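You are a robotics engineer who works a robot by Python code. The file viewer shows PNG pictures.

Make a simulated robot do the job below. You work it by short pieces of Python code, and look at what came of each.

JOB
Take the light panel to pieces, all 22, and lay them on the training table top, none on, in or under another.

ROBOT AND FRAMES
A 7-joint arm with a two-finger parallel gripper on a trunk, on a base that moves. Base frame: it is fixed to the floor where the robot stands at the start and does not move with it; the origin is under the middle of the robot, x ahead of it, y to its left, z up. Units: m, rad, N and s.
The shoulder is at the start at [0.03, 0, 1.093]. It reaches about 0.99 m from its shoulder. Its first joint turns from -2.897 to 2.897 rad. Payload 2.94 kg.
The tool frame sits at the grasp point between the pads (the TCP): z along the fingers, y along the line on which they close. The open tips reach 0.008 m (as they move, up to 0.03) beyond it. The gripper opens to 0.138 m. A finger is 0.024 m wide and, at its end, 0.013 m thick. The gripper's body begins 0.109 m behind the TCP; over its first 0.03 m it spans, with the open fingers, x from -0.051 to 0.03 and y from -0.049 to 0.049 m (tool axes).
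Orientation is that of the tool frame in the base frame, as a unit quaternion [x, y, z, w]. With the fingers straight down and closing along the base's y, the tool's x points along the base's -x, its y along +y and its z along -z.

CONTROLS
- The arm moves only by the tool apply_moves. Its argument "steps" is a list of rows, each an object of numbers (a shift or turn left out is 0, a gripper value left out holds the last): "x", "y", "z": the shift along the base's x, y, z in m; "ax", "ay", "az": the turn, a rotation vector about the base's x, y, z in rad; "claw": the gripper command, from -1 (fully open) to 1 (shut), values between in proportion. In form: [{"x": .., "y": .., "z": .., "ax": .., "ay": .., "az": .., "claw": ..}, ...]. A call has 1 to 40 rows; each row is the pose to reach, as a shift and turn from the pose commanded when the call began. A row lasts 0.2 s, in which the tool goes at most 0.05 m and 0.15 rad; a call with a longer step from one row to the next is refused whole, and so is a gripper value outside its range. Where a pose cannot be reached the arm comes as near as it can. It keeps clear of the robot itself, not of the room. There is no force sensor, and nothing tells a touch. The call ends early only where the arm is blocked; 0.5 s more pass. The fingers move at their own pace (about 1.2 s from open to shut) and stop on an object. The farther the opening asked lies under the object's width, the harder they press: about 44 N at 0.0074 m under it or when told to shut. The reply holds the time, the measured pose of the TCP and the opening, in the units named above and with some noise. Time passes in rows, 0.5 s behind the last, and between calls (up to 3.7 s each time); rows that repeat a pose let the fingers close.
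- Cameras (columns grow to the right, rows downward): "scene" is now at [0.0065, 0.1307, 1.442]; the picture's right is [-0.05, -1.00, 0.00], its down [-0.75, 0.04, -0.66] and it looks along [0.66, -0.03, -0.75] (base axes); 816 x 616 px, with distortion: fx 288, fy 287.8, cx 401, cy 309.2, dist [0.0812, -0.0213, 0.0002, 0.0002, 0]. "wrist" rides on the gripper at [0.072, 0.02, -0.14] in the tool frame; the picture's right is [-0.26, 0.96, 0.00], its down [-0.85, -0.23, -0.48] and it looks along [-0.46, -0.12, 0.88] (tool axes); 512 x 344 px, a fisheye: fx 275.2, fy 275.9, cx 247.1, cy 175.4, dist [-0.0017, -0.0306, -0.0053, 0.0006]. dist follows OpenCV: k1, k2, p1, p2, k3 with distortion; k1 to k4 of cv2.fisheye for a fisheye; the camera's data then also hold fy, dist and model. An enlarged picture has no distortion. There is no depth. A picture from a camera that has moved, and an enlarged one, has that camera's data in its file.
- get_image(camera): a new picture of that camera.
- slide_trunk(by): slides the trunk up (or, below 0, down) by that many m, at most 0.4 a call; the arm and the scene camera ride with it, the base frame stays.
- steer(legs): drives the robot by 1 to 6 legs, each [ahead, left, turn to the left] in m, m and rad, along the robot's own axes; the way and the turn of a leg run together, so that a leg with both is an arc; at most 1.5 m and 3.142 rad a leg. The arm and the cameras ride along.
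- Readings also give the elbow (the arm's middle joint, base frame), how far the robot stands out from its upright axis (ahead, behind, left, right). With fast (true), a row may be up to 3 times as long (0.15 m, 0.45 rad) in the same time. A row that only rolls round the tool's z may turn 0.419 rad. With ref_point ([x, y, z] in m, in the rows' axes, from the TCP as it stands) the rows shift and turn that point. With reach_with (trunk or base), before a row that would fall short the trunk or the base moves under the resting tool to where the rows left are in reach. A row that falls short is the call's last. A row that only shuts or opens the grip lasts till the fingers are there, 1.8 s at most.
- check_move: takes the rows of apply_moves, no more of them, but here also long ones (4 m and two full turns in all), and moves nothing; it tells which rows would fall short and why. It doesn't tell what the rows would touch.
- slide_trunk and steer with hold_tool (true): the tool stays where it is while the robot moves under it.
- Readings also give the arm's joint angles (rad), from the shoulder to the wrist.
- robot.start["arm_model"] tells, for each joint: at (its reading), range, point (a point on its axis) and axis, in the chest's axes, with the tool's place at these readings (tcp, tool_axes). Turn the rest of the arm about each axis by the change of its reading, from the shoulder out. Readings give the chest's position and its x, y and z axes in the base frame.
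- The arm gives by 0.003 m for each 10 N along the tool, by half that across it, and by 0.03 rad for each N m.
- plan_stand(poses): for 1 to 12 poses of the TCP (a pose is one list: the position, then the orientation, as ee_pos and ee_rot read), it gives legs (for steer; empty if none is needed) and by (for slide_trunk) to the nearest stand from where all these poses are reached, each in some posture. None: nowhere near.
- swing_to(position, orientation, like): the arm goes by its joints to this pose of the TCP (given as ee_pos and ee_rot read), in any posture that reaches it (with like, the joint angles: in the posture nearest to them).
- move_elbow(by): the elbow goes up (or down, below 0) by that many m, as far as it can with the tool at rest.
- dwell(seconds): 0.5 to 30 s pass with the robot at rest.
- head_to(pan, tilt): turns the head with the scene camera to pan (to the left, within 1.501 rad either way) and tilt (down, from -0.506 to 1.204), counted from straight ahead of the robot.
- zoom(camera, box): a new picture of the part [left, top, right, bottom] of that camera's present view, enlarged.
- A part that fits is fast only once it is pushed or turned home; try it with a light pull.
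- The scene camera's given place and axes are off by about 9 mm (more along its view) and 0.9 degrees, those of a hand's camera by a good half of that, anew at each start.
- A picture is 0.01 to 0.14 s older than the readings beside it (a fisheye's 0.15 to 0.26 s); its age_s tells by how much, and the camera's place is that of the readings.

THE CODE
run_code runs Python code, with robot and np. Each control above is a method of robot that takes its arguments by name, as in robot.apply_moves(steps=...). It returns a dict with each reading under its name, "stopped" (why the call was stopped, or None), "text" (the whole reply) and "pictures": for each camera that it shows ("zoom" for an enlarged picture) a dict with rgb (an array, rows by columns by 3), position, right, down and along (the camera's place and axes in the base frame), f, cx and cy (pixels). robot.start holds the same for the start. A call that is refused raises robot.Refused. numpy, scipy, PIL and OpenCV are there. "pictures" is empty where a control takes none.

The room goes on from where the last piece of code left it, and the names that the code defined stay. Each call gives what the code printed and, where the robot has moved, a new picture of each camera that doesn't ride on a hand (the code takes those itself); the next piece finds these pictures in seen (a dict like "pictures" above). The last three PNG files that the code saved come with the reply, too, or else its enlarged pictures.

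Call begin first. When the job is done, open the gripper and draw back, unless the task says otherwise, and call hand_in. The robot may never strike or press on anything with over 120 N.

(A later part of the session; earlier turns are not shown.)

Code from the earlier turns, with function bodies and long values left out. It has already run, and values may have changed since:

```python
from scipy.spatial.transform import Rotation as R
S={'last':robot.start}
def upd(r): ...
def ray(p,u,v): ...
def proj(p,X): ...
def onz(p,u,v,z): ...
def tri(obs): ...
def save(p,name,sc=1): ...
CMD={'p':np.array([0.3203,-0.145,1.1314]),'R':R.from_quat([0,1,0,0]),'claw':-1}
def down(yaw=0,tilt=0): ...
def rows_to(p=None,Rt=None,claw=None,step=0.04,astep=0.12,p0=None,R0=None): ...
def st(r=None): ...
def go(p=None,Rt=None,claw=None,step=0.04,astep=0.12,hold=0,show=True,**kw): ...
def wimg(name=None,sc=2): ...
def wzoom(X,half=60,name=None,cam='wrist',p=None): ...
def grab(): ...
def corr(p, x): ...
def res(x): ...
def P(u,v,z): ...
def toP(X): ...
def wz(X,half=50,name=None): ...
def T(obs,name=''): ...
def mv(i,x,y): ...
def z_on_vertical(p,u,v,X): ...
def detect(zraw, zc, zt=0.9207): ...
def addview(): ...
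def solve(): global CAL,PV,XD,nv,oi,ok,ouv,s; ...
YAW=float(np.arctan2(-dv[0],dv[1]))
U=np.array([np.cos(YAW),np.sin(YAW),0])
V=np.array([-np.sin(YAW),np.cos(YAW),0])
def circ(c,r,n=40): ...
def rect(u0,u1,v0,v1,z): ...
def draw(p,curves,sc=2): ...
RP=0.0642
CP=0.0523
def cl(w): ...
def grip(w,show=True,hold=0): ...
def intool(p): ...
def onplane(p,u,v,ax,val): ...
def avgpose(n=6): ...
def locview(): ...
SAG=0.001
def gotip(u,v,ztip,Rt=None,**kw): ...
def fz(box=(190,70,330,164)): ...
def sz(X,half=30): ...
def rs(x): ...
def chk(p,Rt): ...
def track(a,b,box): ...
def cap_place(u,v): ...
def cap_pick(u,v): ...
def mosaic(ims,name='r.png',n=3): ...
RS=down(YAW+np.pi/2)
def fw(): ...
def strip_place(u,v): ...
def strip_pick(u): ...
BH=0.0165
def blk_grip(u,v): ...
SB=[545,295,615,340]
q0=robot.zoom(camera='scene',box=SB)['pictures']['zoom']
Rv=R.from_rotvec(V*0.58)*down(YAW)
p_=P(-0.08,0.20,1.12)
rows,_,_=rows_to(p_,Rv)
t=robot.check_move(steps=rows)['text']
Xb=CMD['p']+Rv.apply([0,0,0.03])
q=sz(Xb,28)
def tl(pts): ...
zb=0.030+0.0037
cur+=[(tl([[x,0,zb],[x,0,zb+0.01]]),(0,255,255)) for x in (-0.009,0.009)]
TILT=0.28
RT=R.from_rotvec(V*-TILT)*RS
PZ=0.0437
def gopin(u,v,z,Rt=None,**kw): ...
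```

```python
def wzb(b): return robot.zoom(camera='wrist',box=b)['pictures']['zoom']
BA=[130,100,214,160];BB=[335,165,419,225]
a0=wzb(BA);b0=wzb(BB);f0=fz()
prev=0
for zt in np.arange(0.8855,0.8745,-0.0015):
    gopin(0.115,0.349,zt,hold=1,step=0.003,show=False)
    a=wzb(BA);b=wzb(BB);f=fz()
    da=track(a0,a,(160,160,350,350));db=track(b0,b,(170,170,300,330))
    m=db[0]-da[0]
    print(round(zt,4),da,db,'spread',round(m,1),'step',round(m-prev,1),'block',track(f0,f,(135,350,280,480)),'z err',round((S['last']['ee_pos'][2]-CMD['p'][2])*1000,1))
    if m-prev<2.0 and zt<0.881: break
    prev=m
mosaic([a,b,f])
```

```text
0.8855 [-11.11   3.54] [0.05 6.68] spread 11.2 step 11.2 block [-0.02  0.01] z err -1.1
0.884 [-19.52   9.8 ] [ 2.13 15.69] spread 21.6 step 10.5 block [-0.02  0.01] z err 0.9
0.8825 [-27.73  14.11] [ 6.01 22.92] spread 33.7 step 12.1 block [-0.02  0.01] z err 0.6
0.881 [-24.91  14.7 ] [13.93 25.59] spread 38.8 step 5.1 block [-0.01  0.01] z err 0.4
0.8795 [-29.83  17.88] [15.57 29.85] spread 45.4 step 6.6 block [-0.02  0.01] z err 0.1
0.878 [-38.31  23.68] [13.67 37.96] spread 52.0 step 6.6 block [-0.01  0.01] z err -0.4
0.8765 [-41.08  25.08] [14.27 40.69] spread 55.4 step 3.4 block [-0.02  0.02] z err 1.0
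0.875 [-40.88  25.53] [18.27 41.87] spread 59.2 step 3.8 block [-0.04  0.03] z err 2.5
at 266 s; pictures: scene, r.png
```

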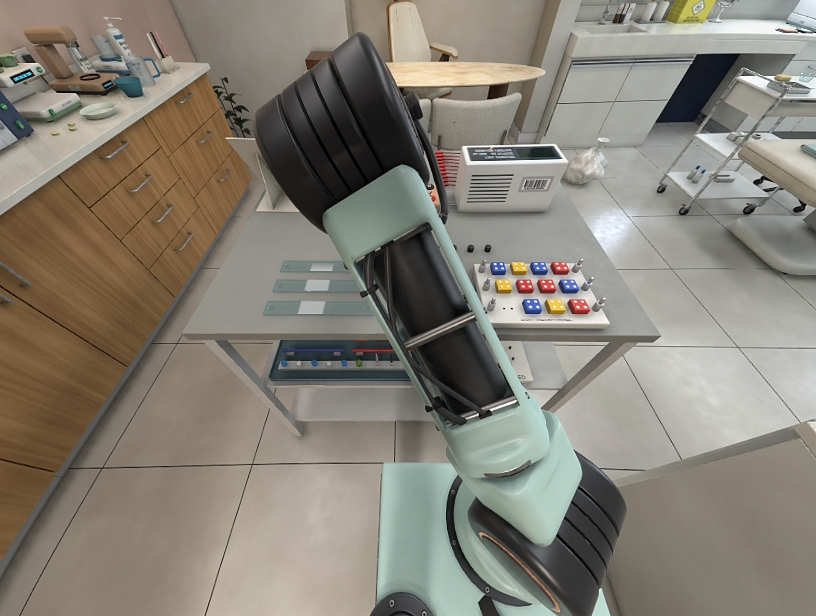

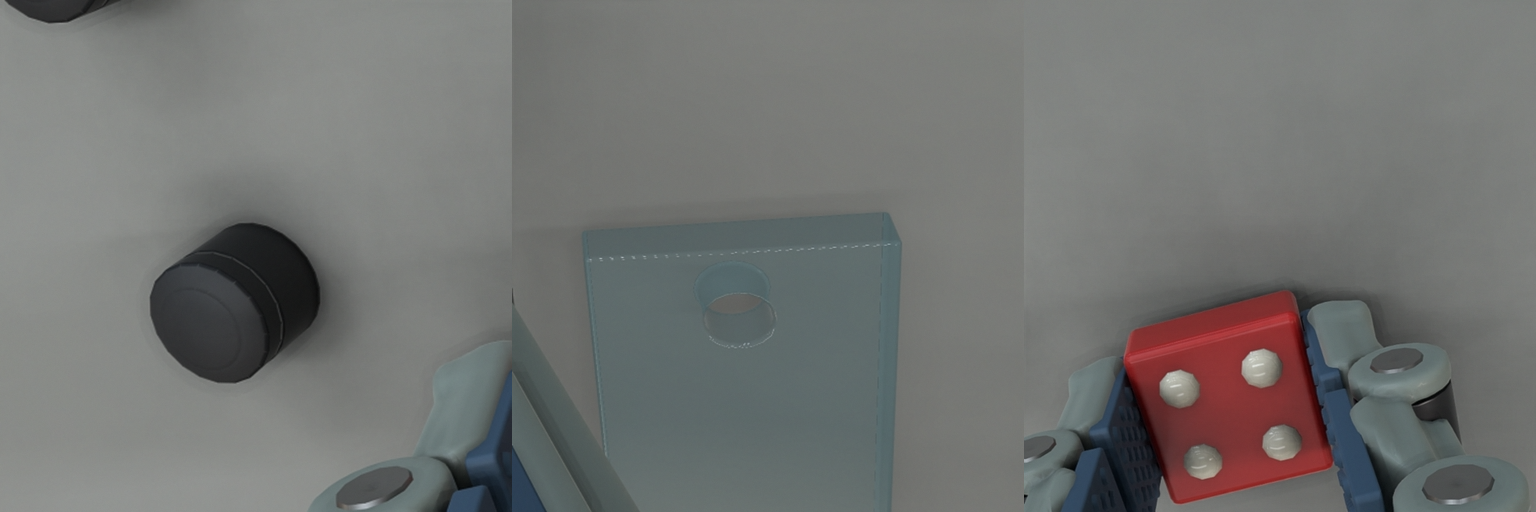

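```python
gopin(0.115,0.349,0.8780,hold=1)
ims=[]
def slowopen(w0,w1,n):
    rows=[{'claw':cl(w),'z':0.0} for w in np.linspace(w0,w1,n+1)[1:]]
    r=upd(robot.apply_moves(steps=rows)); CMD['claw']=cl(w1); return r
for w_ in (0.036,0.041,0.046,0.051,0.056):
    grip(w_,hold=1); ims.append(fz((170,70,340,184)))
mosaic(ims)
```

```text
t 266.7 pos [0.6114 0.4435 0.9205] err mm [-0.5 -2.3 -0.5] rot err [ 0.002 -0.003 -0.003] w 0.034 q [-0.833, 0.709, -0.752, 1.669, 0.609, 0.714, -1.712]
asked 0.036 got 0.0366
asked 0.041 got 0.0414
asked 0.046 got 0.046
asked 0.051 got 0.0511
asked 0.056 got 0.0565
at 271 s; pictures: scene, r.png
```

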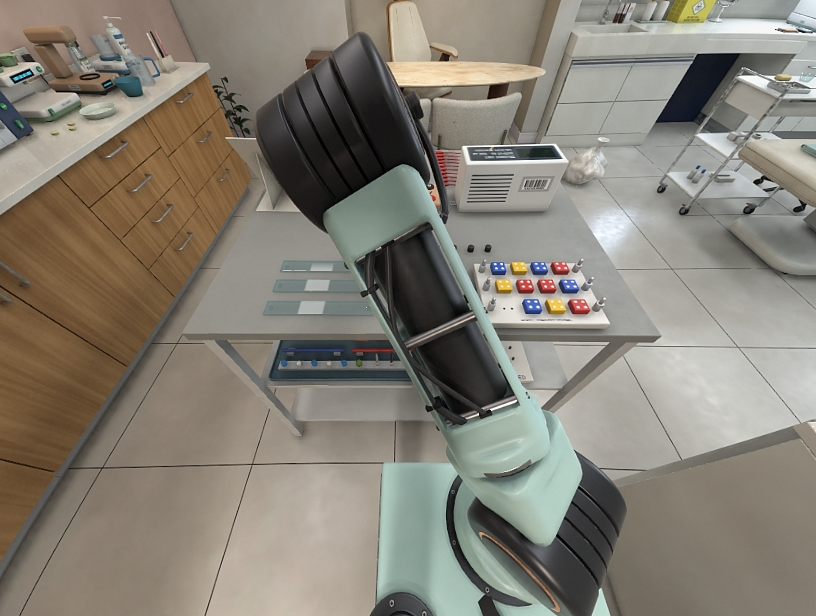

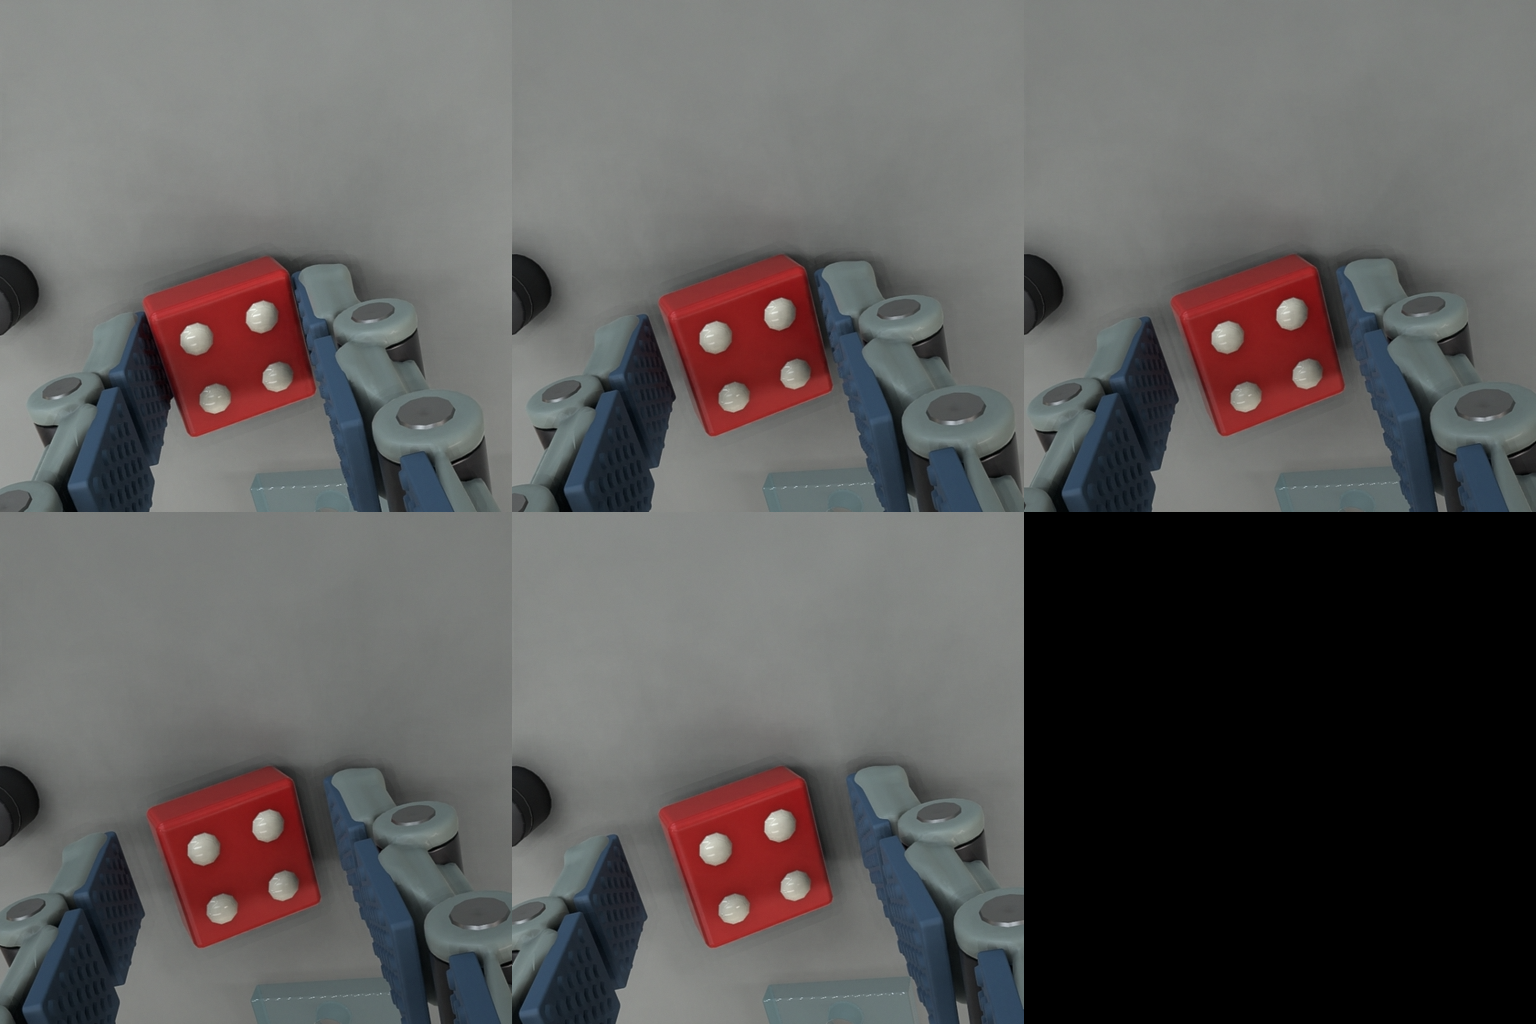

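```python
def withdraw():
    go(CMD['p']-CMD['R'].apply([0,0,0.035]),step=0.012,show=False)
    i=fz((170,70,340,184))
    p=CMD['p'].copy(); p[2]=1.006; go(p,show=False)
    return i
PB=[465,245,625,345]
def blk_pull(u,v):
    ims=blk_grip(u,v); w_=S['last']['gripper_width']; assert 0.0325<w_<0.0355,w_
    q0=robot.zoom(camera='scene',box=SB)['pictures']['zoom']
    gotip(u,v,0.9165,step=0.0015,hold=1)
    ims.append(fz())
    q=robot.zoom(camera='scene',box=SB)['pictures']['zoom']
    print('base corner in scene',track(q0,q,(640,330,790,450)),'vs first',track(Q00,q,(640,330,790,450)))
    return ims
Q00=q0
def blk_place(u,v):
    c=toP(CMD['p'])
    gotip(c[0],c[1],0.93,step=0.003,show=False)
    gotip(c[0],c[1],0.975,step=0.012,show=False)
    i0=fz(); assert S['last']['gripper_width']>0.0325
    p=P(u,v,0.96+SAG)-RT.apply([0,0,PZ]); rows,_,_=rows_to(p,RT); t=robot.check_move(steps=rows)['text']; assert 'every row' in t,t
    gopin(u,v,0.9615,RT,show=False)
    gopin(u,v,0.89,step=0.02,show=False)
    gopin(u,v,0.8781,step=0.003,hold=1)
    grip(0.037,show=False); grip(0.042,show=False); grip(0.052,hold=1,show=False)
    i1=fz((170,70,340,184))
    i2=withdraw()
    return [i0,i1,i2]
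i=withdraw()
b=blk_pull(-RP,0.5*CP)
mosaic(b+[i])
```

```text
asked 0.029 got 0.0338
t 279.9 pos [0.4925 0.102  0.9478] err mm [-0.6 -0.2  0.3] rot err [-0.003 -0.003  0.004] w 0.0338 q [-0.351, 0.483, -0.923, 1.955, 0.482, 0.934, -2.382]
base corner in scene [-162.64   71.27] vs first [-128.79 -107.45]
at 280 s; pictures: scene, r.png
```

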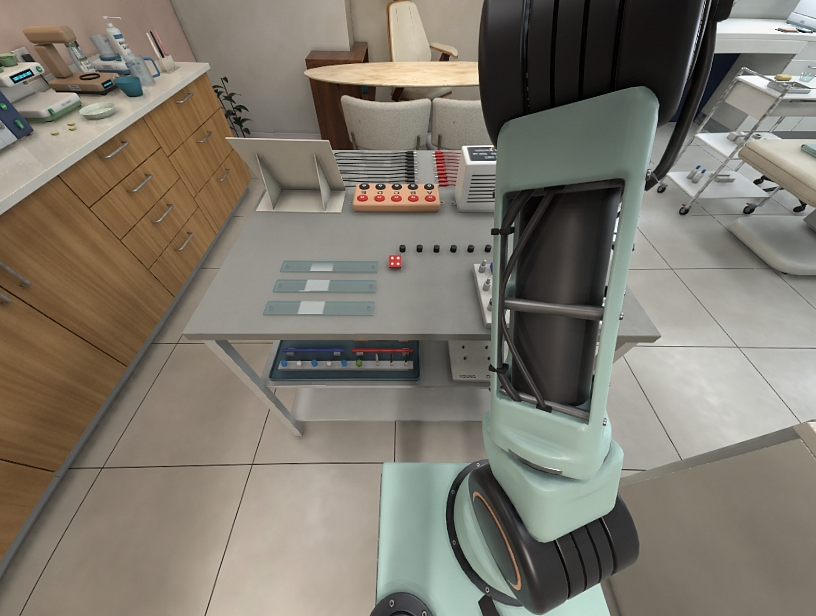

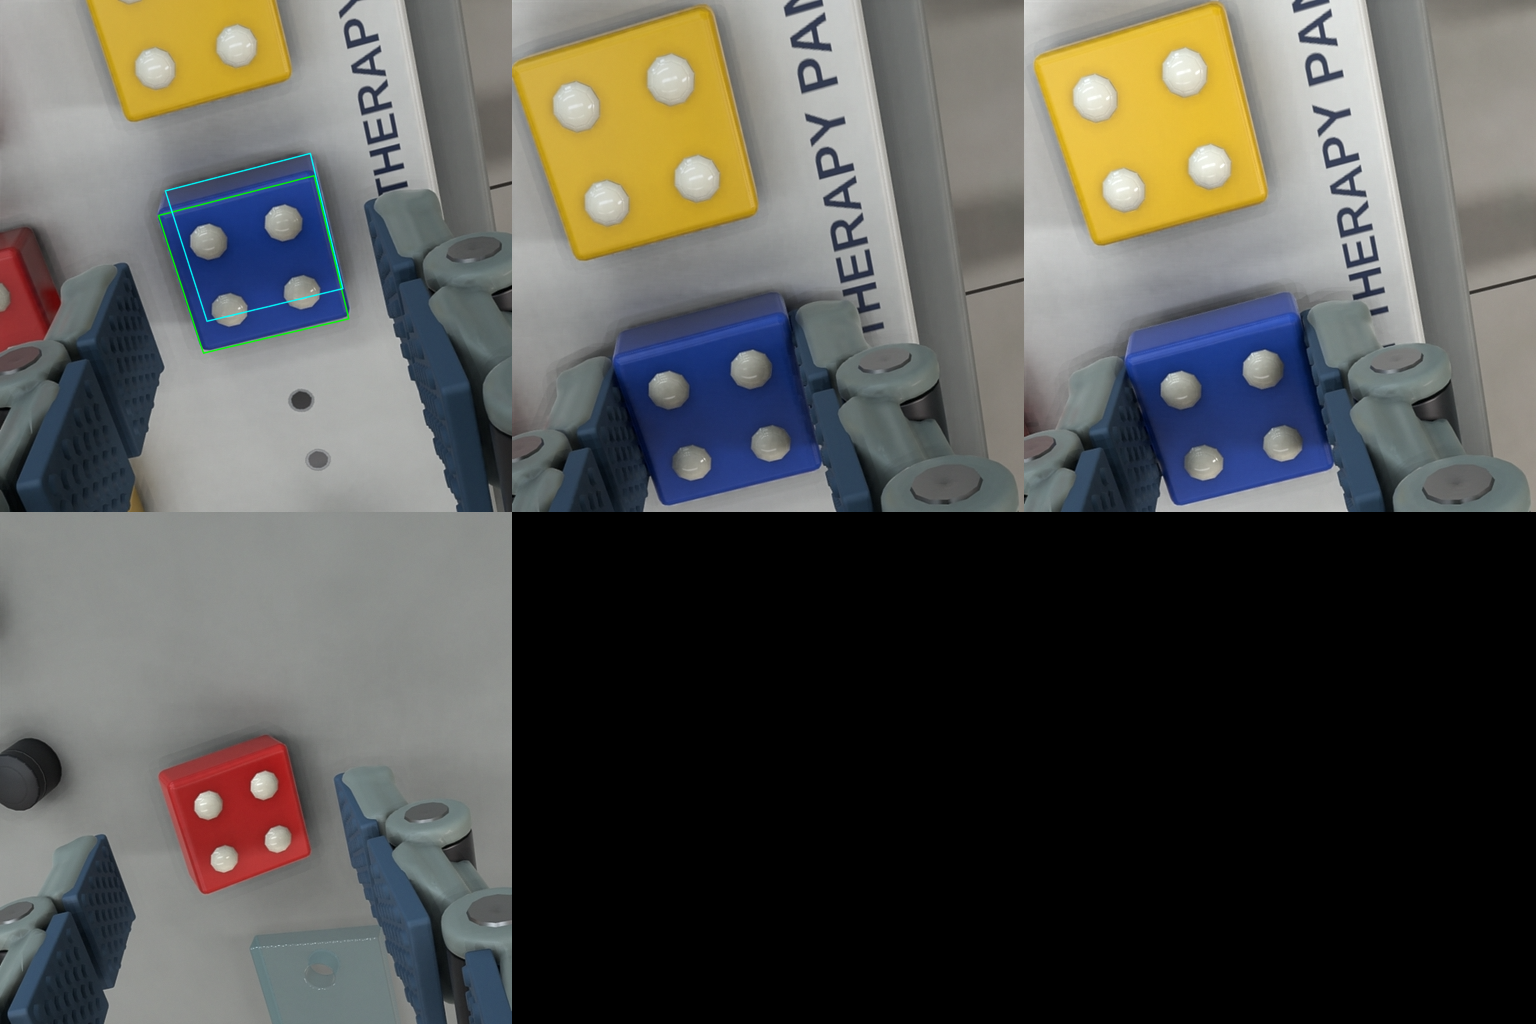

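```python
def blk_pull(u,v):
    ims=blk_grip(u,v); w_=S['last']['gripper_width']; assert 0.0325<w_<0.0355,w_
    gotip(u,v,0.9175,step=0.0015,hold=1)
    ims.append(fz())
    return ims
a=blk_place(0.115,0.296)
b=blk_pull(-RP,-0.5*CP)
mosaic(b+a)
```

```text
t 286.8 pos [0.6201 0.3921 0.9217] err mm [ 0.6 -1.2  0.6] rot err [-0.001  0.001  0.004] w 0.0338 q [-0.745, 0.674, -0.749, 1.723, 0.637, 0.691, -1.848]
asked 0.029 got 0.0339
t 298.6 pos [0.5002 0.0505 0.9484] err mm [-0.4  0.1 -0.1] rot err [0.004 0.007 0.001] w 0.0339 q [-0.199, 0.543, -0.899, 1.866, 0.508, 0.986, -2.492]
at 299 s; pictures: scene, r.png
```

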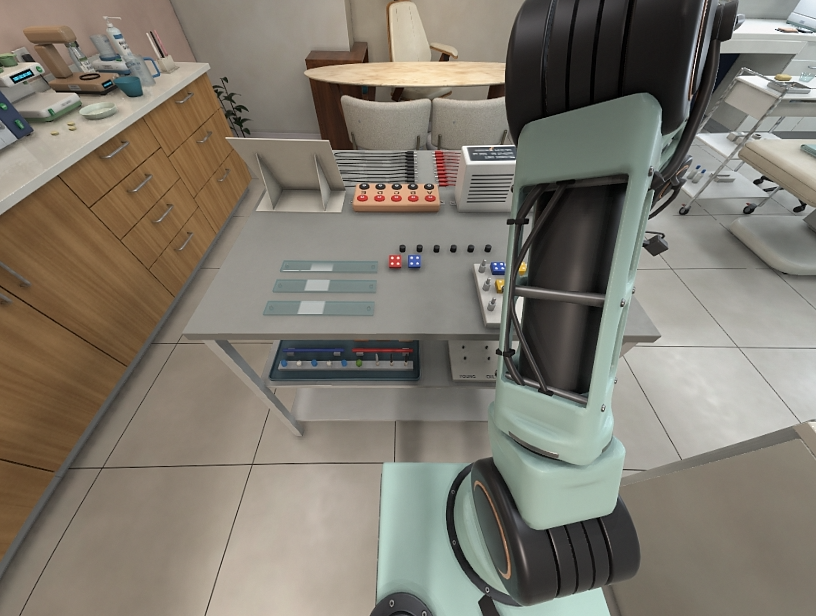

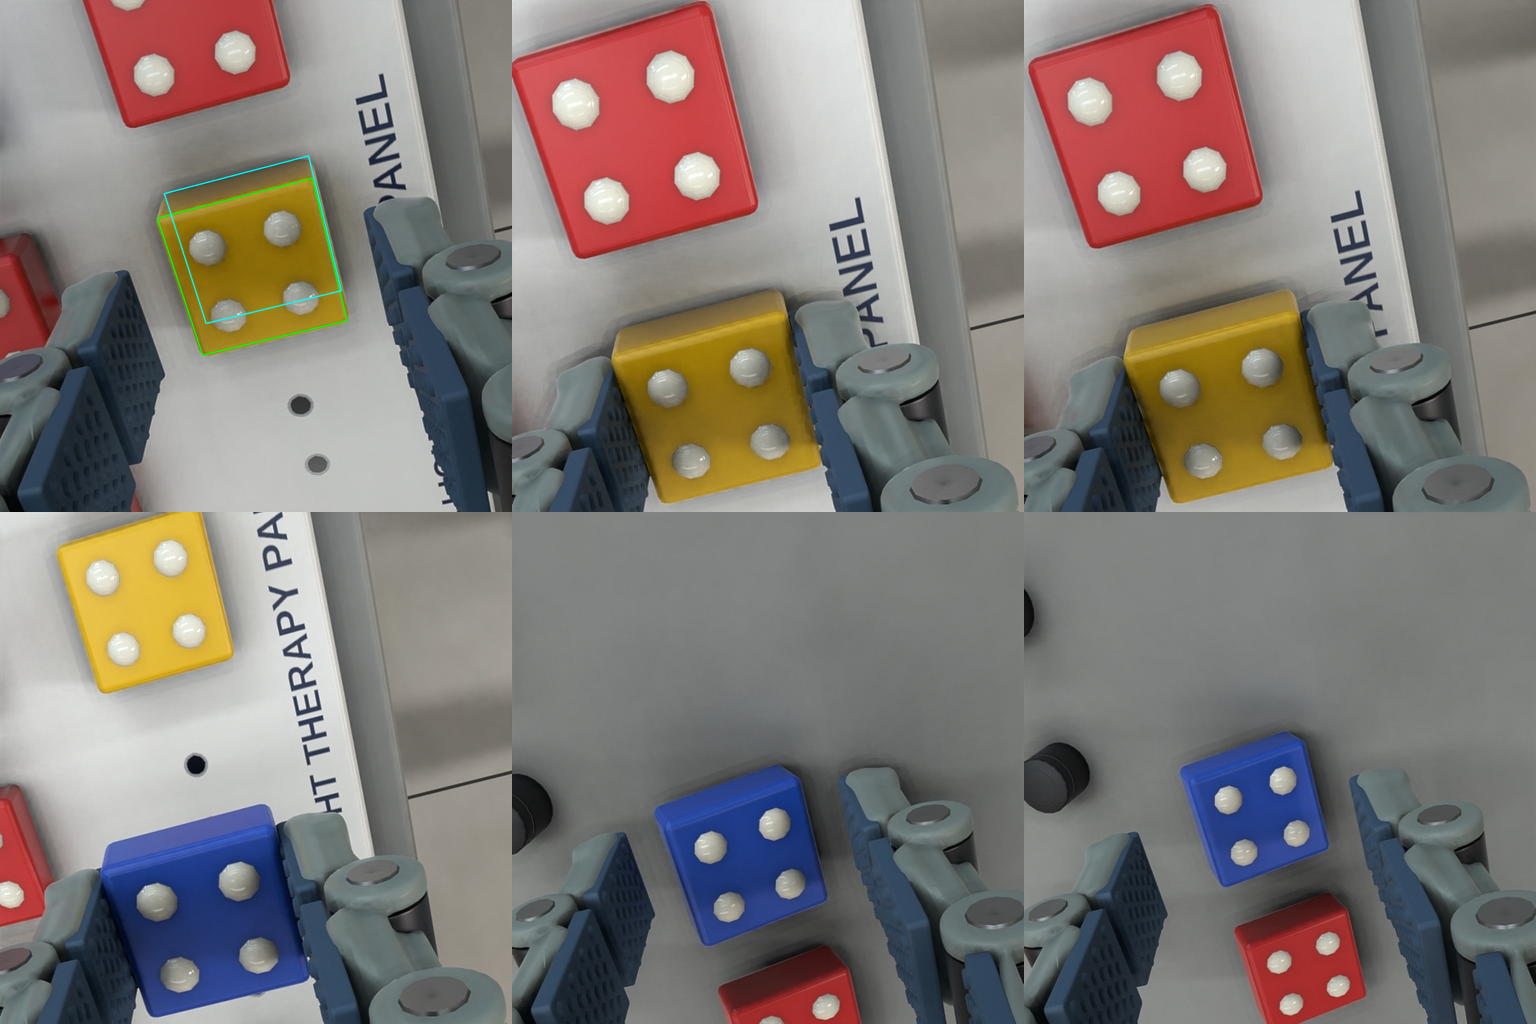

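```python
a=blk_place(0.115,0.243)
b=blk_pull(-RP,-1.5*CP)
mosaic(b+a)
```

```text
t 305.7 pos [0.6263 0.3397 0.9218] err mm [-0.9 -1.2  0.7] rot err [0.002 0.001 0.   ] w 0.0339 q [-0.656, 0.66, -0.759, 1.756, 0.684, 0.689, -1.988]
asked 0.029 got 0.0338
t 317.7 pos [ 0.5085 -0.0013  0.9487] err mm [0.3 0.  0.2] rot err [-0.003 -0.    -0.003] w 0.0338 q [-0.068, 0.611, -0.892, 1.773, 0.55, 1.025, -2.595]
at 318 s; pictures: scene, r.png
```

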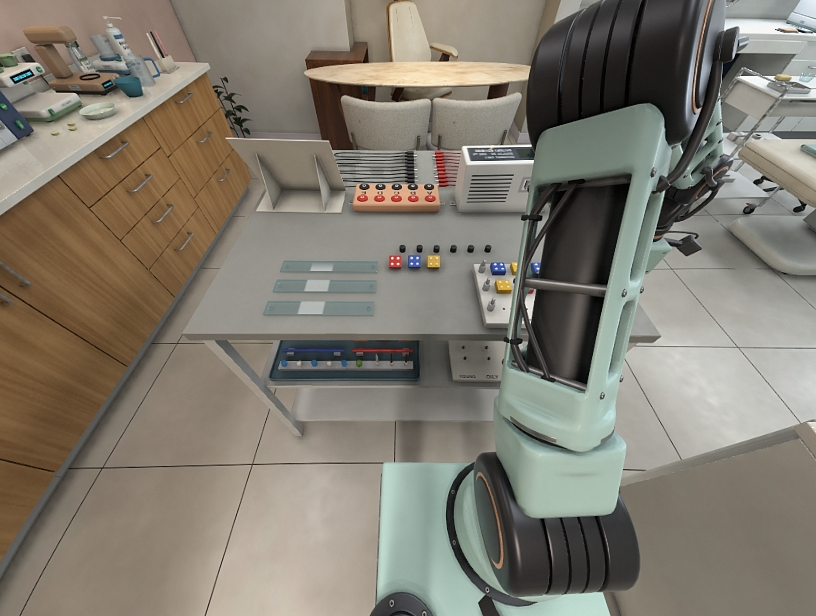

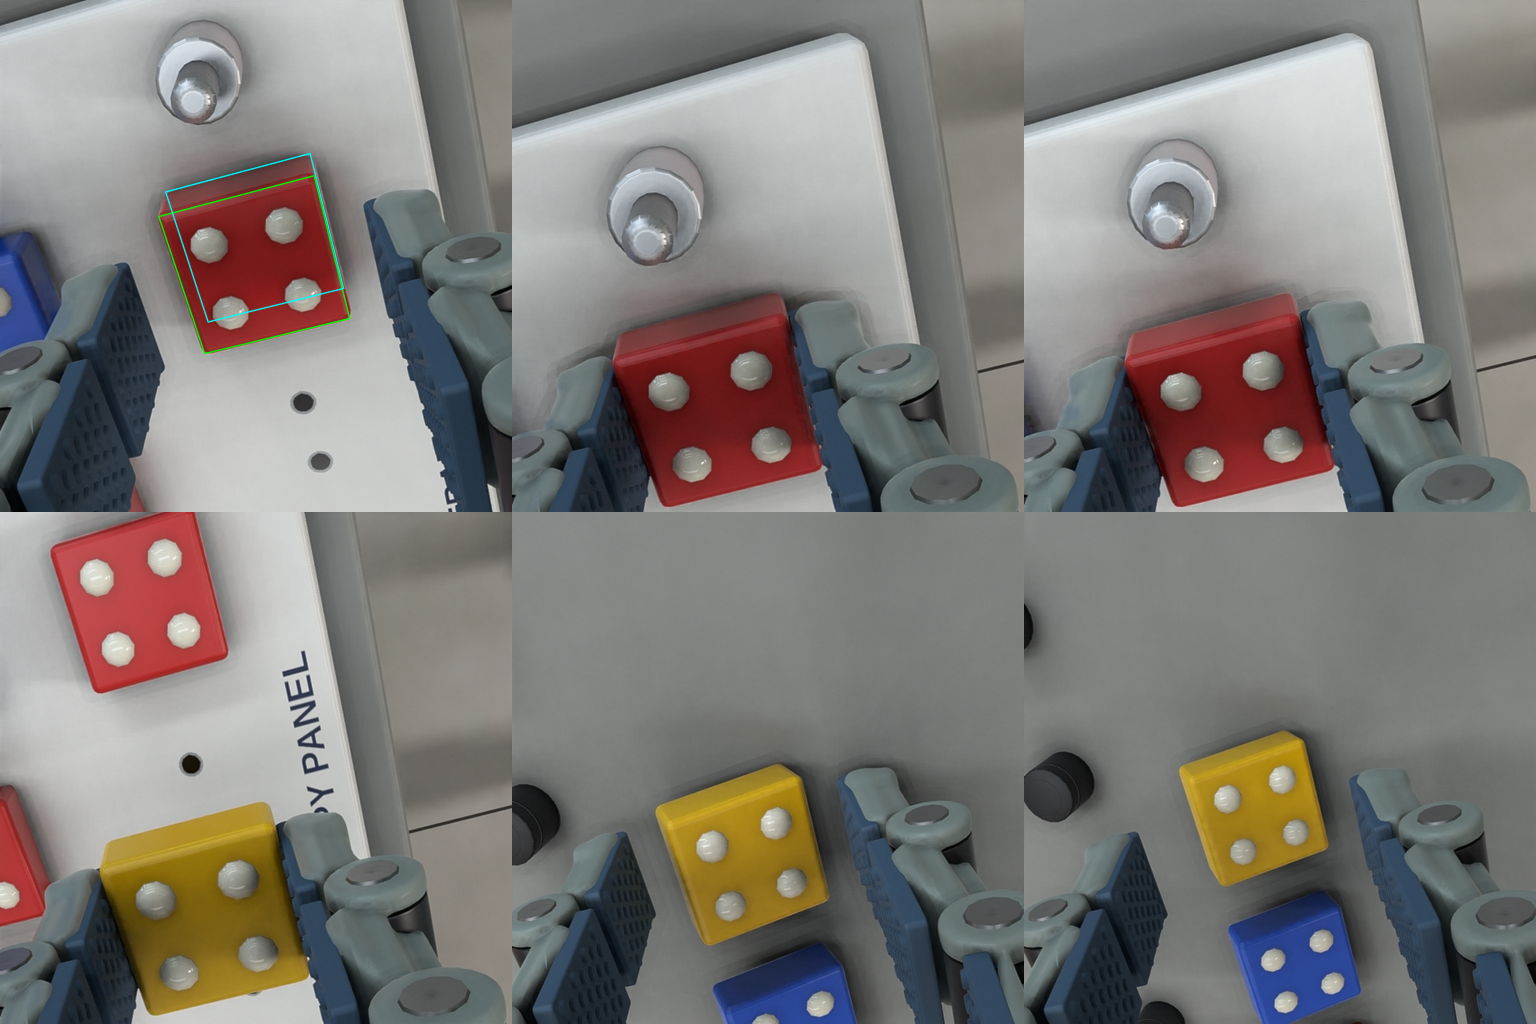

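```python
a=blk_place(0.115,0.19)
b=blk_pull(0,1.5*CP)
mosaic(b+a)
```

```text
t 324.7 pos [0.6344 0.2878 0.9218] err mm [-0.4 -0.6  0.7] rot err [ 0.004  0.    -0.003] w 0.0338 q [-0.538, 0.646, -0.74, 1.766, 0.712, 0.691, -2.117]
asked 0.029 got 0.0339
t 335.9 pos [0.5479 0.1633 0.9474] err mm [-1.2  0.1 -1.1] rot err [ 0.004 -0.001 -0.   ] w 0.0339 q [-0.414, 0.592, -0.878, 1.791, 0.536, 1.014, -2.241]
at 336 s; pictures: scene, r.png
```

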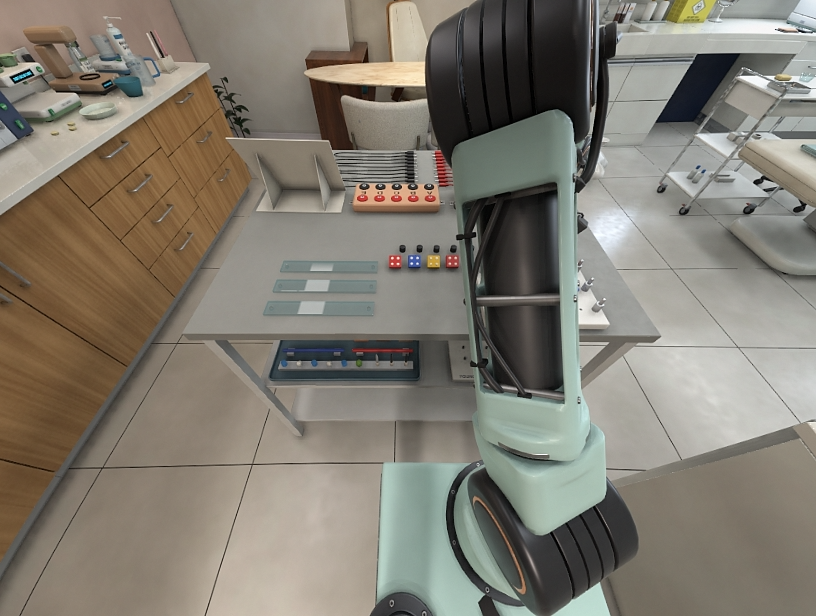

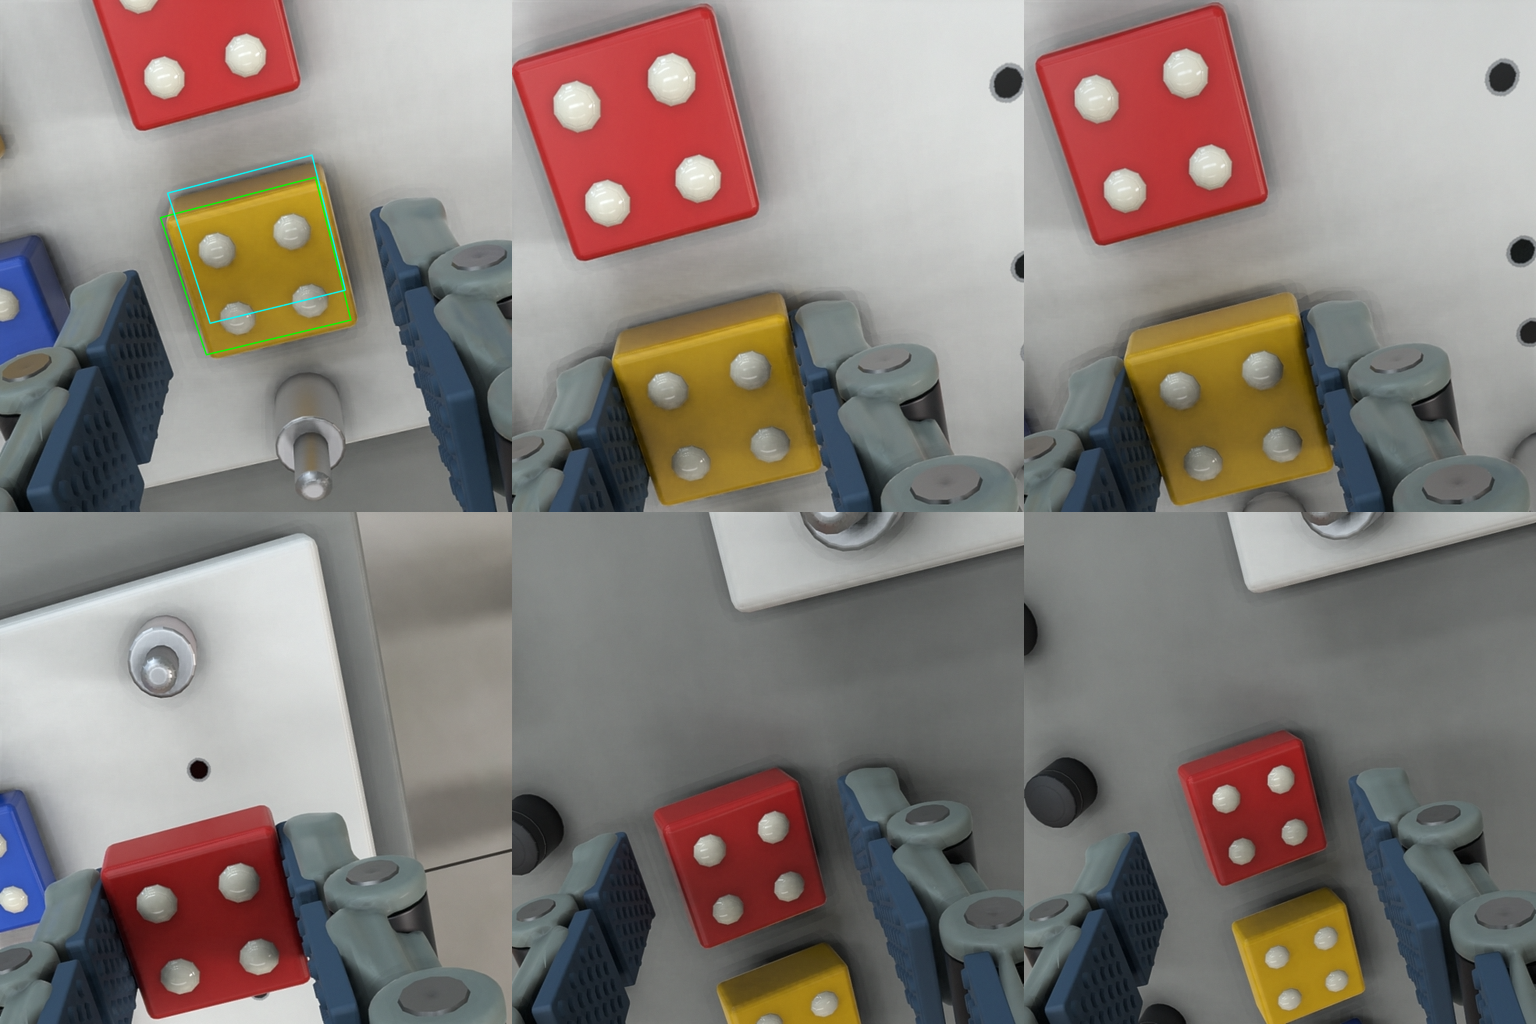

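```python
a=blk_place(0.035,0.349)
b=blk_pull(0,0.5*CP)
mosaic(b+a)
```

```text
t 342.4 pos [0.5326 0.4339 0.9208] err mm [-0.1 -0.3 -0.3] rot err [0.005 0.001 0.002] w 0.0339 q [-1.009, 0.548, -0.82, 1.958, 0.579, 0.586, -1.703]
asked 0.029 got 0.0342
t 354.6 pos [0.5571 0.1105 0.9494] err mm [ 0.5 -0.9  0.9] rot err [0.006 0.    0.005] w 0.0342 q [-0.279, 0.625, -0.86, 1.73, 0.546, 1.044, -2.344]
at 355 s; pictures: scene, r.png
```

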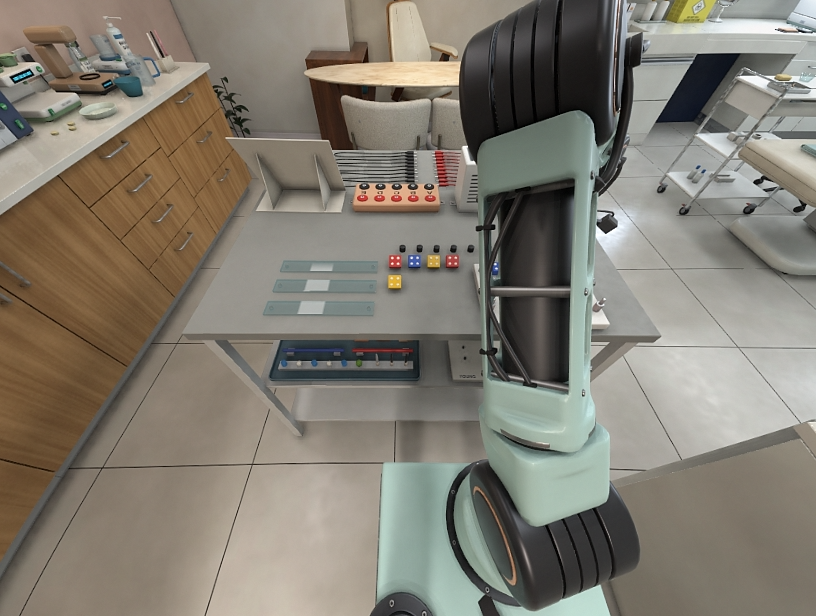

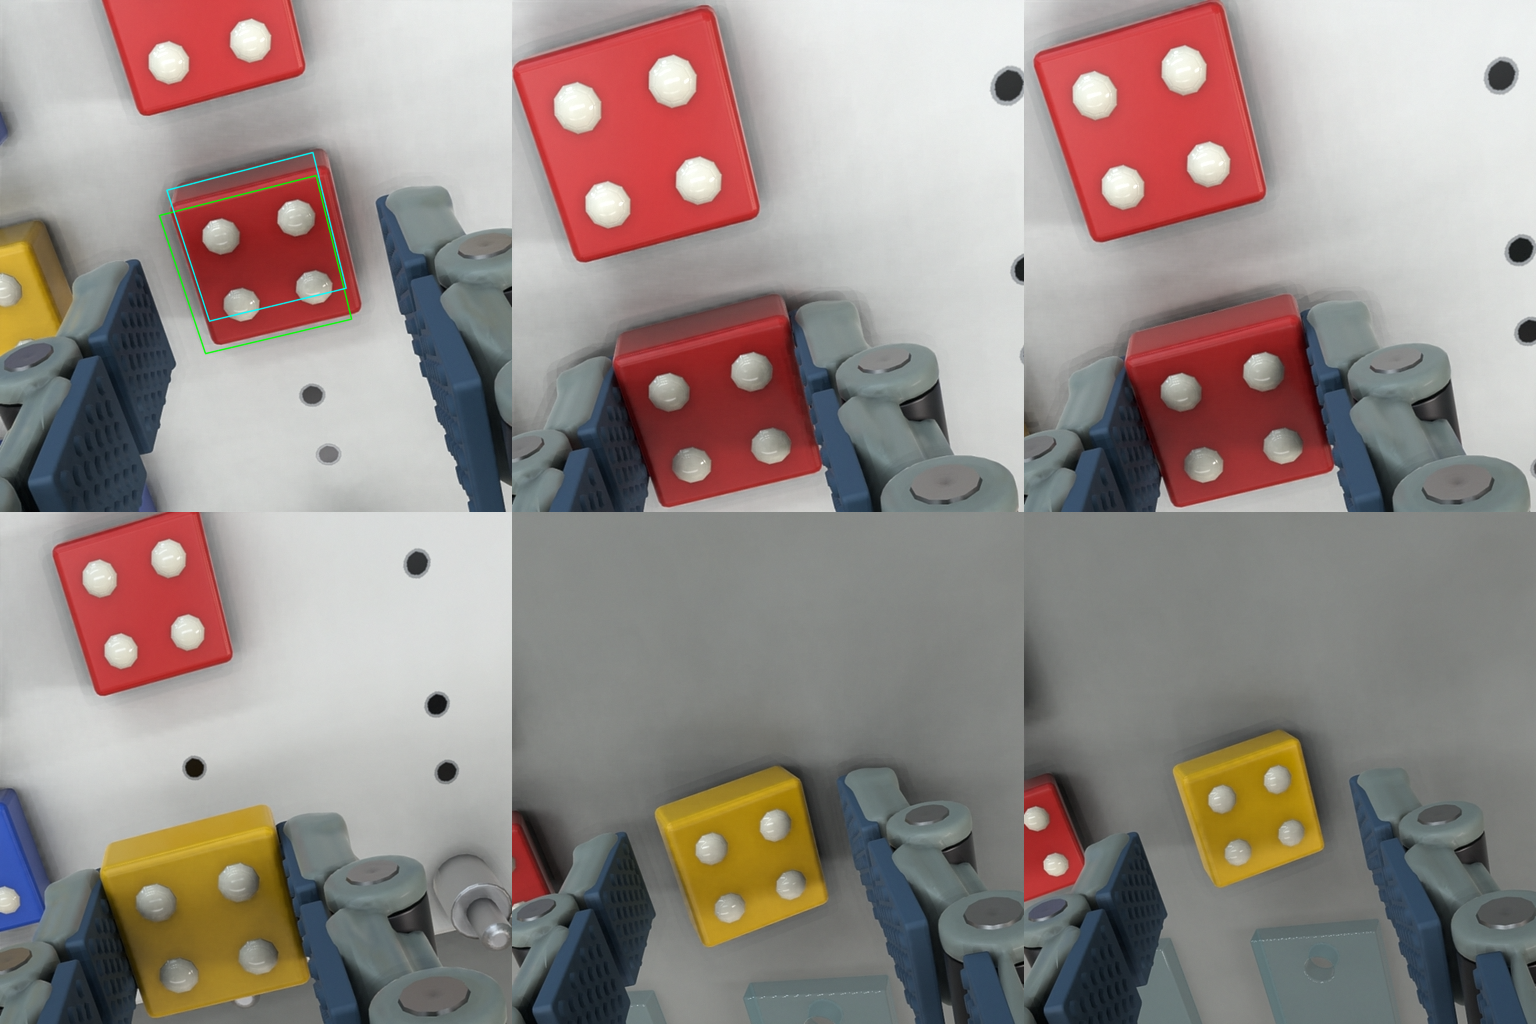

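```python
a=blk_place(0.035,0.296)
b=blk_pull(0,-0.5*CP)
mosaic(b+a)
```

```text
t 361.4 pos [0.5404 0.3798 0.9213] err mm [ 0.  -2.   0.2] rot err [0.004 0.003 0.   ] w 0.0342 q [-0.895, 0.503, -0.801, 2.012, 0.592, 0.557, -1.833]
asked 0.029 got 0.0341
t 373.2 pos [0.5631 0.0581 0.9476] err mm [-1.  -1.6 -0.9] rot err [0.006 0.    0.001] w 0.0341 q [-0.155, 0.677, -0.855, 1.649, 0.567, 1.084, -2.433]
at 373 s; pictures: scene, r.png
```

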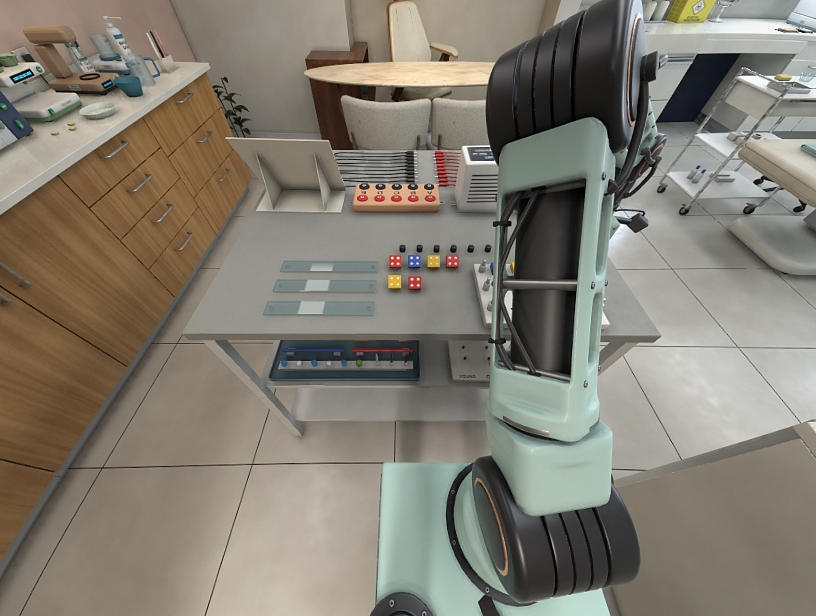

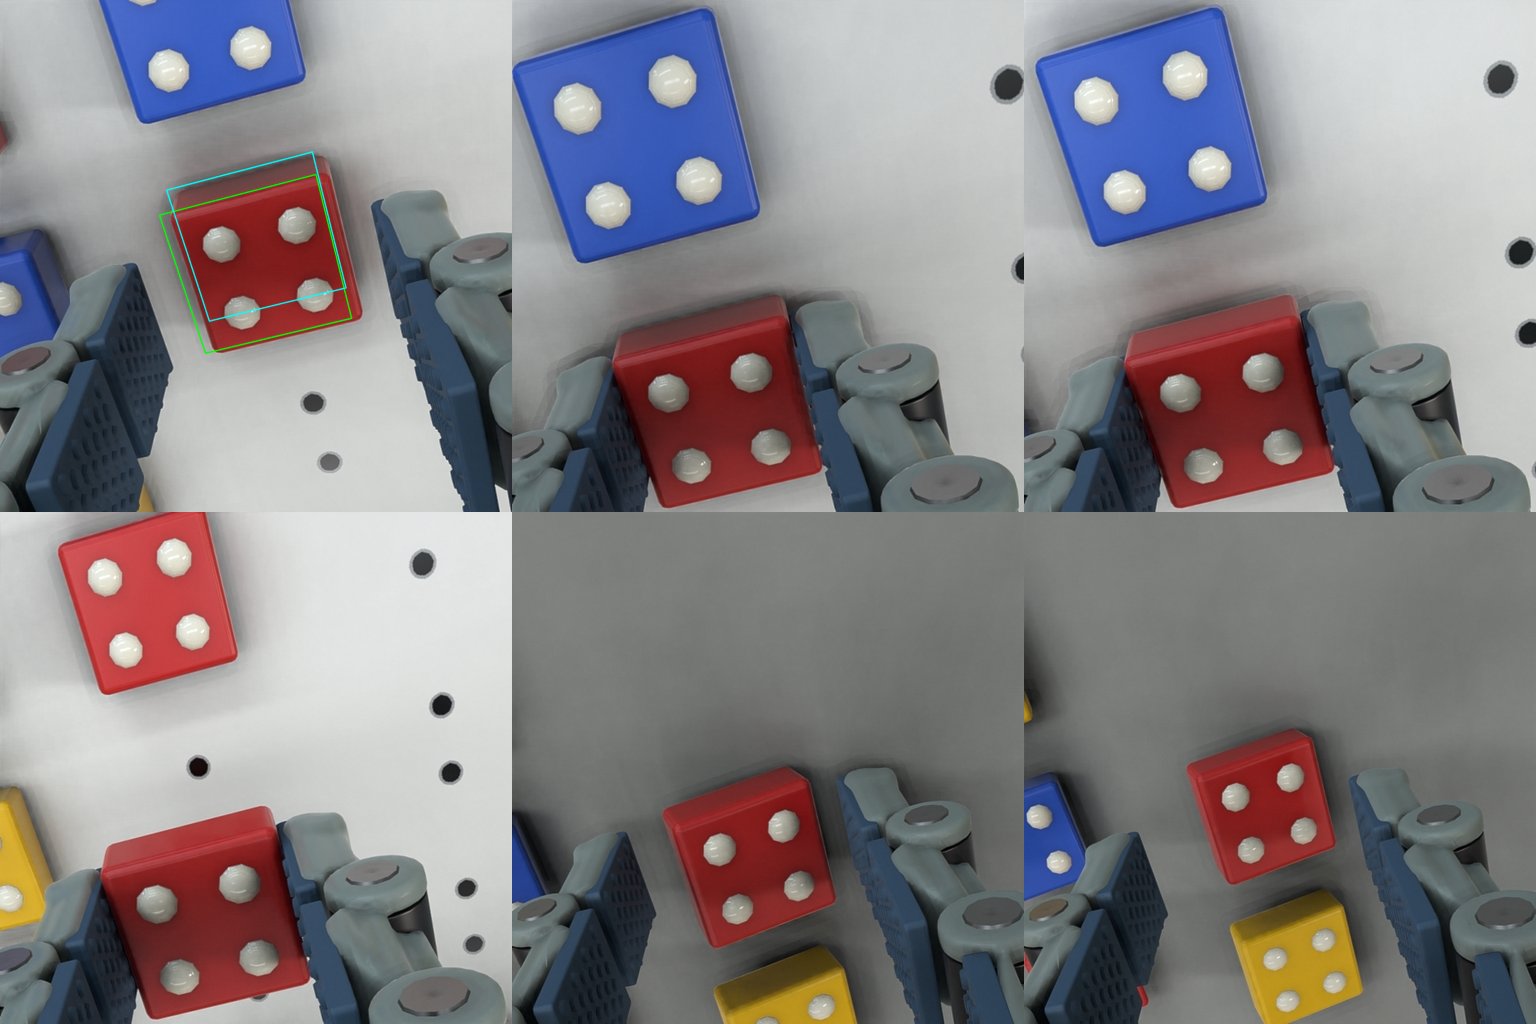

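```python
a=blk_place(0.035,0.243)
b=blk_pull(0,-1.5*CP)
mosaic(b+a)
```

```text
t 380.2 pos [0.548  0.3283 0.9215] err mm [-0.  -1.   0.4] rot err [0.003 0.003 0.003] w 0.0341 q [-0.794, 0.483, -0.819, 2.044, 0.649, 0.557, -2.007]
asked 0.029 got 0.0339
t 392.0 pos [0.5727 0.0066 0.949 ] err mm [ 1.  -1.3  0.5] rot err [0.001 0.002 0.001] w 0.0339 q [-0.031, 0.744, -0.853, 1.541, 0.597, 1.136, -2.519]
at 392 s; pictures: scene, r.png
```

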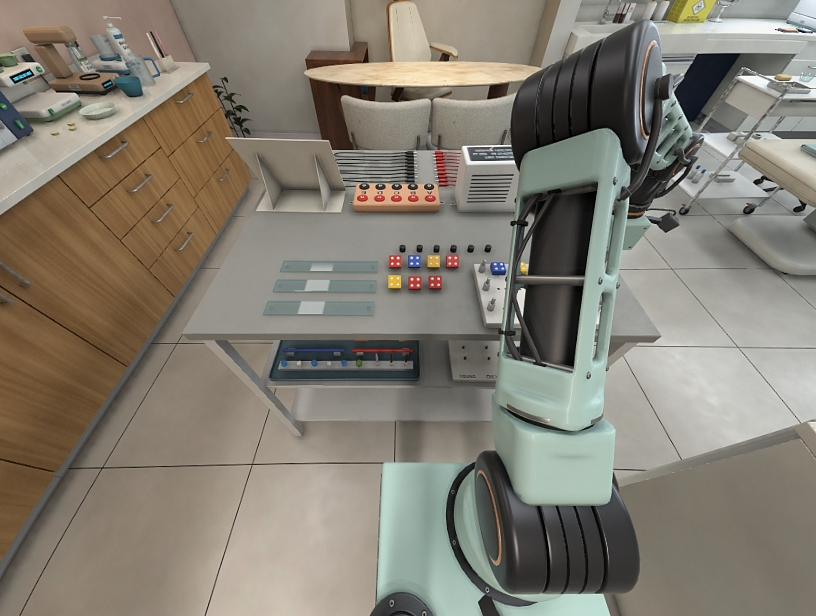

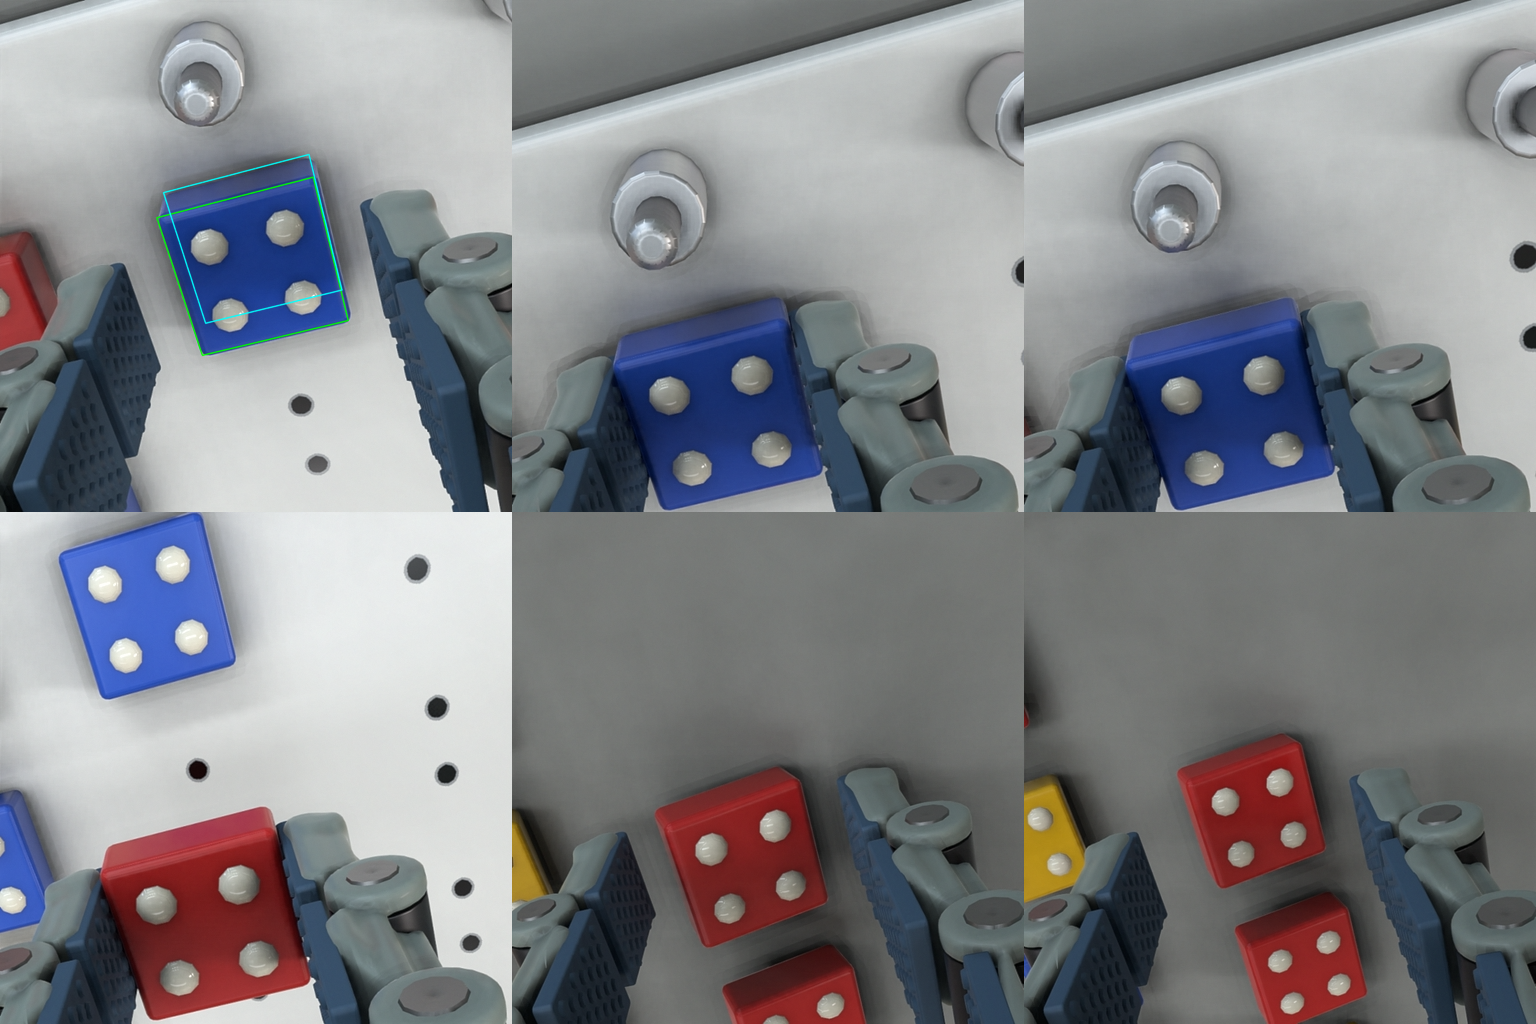

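```python
a=blk_place(0.035,0.19)
b=blk_pull(RP,1.5*CP)
mosaic(b+a)
```

```text
t 398.9 pos [0.5545 0.2761 0.9212] err mm [-1.2 -0.8  0.1] rot err [0.006 0.003 0.003] w 0.0339 q [-0.654, 0.468, -0.801, 2.054, 0.686, 0.564, -2.168]
asked 0.029 got 0.0339
t 409.8 pos [0.6126 0.1714 0.947 ] err mm [ 0.  -1.1 -1.5] rot err [ 0.005  0.003 -0.   ] w 0.0339 q [-0.333, 0.745, -0.843, 1.531, 0.597, 1.14, -2.201]
at 410 s; pictures: scene, r.png
```

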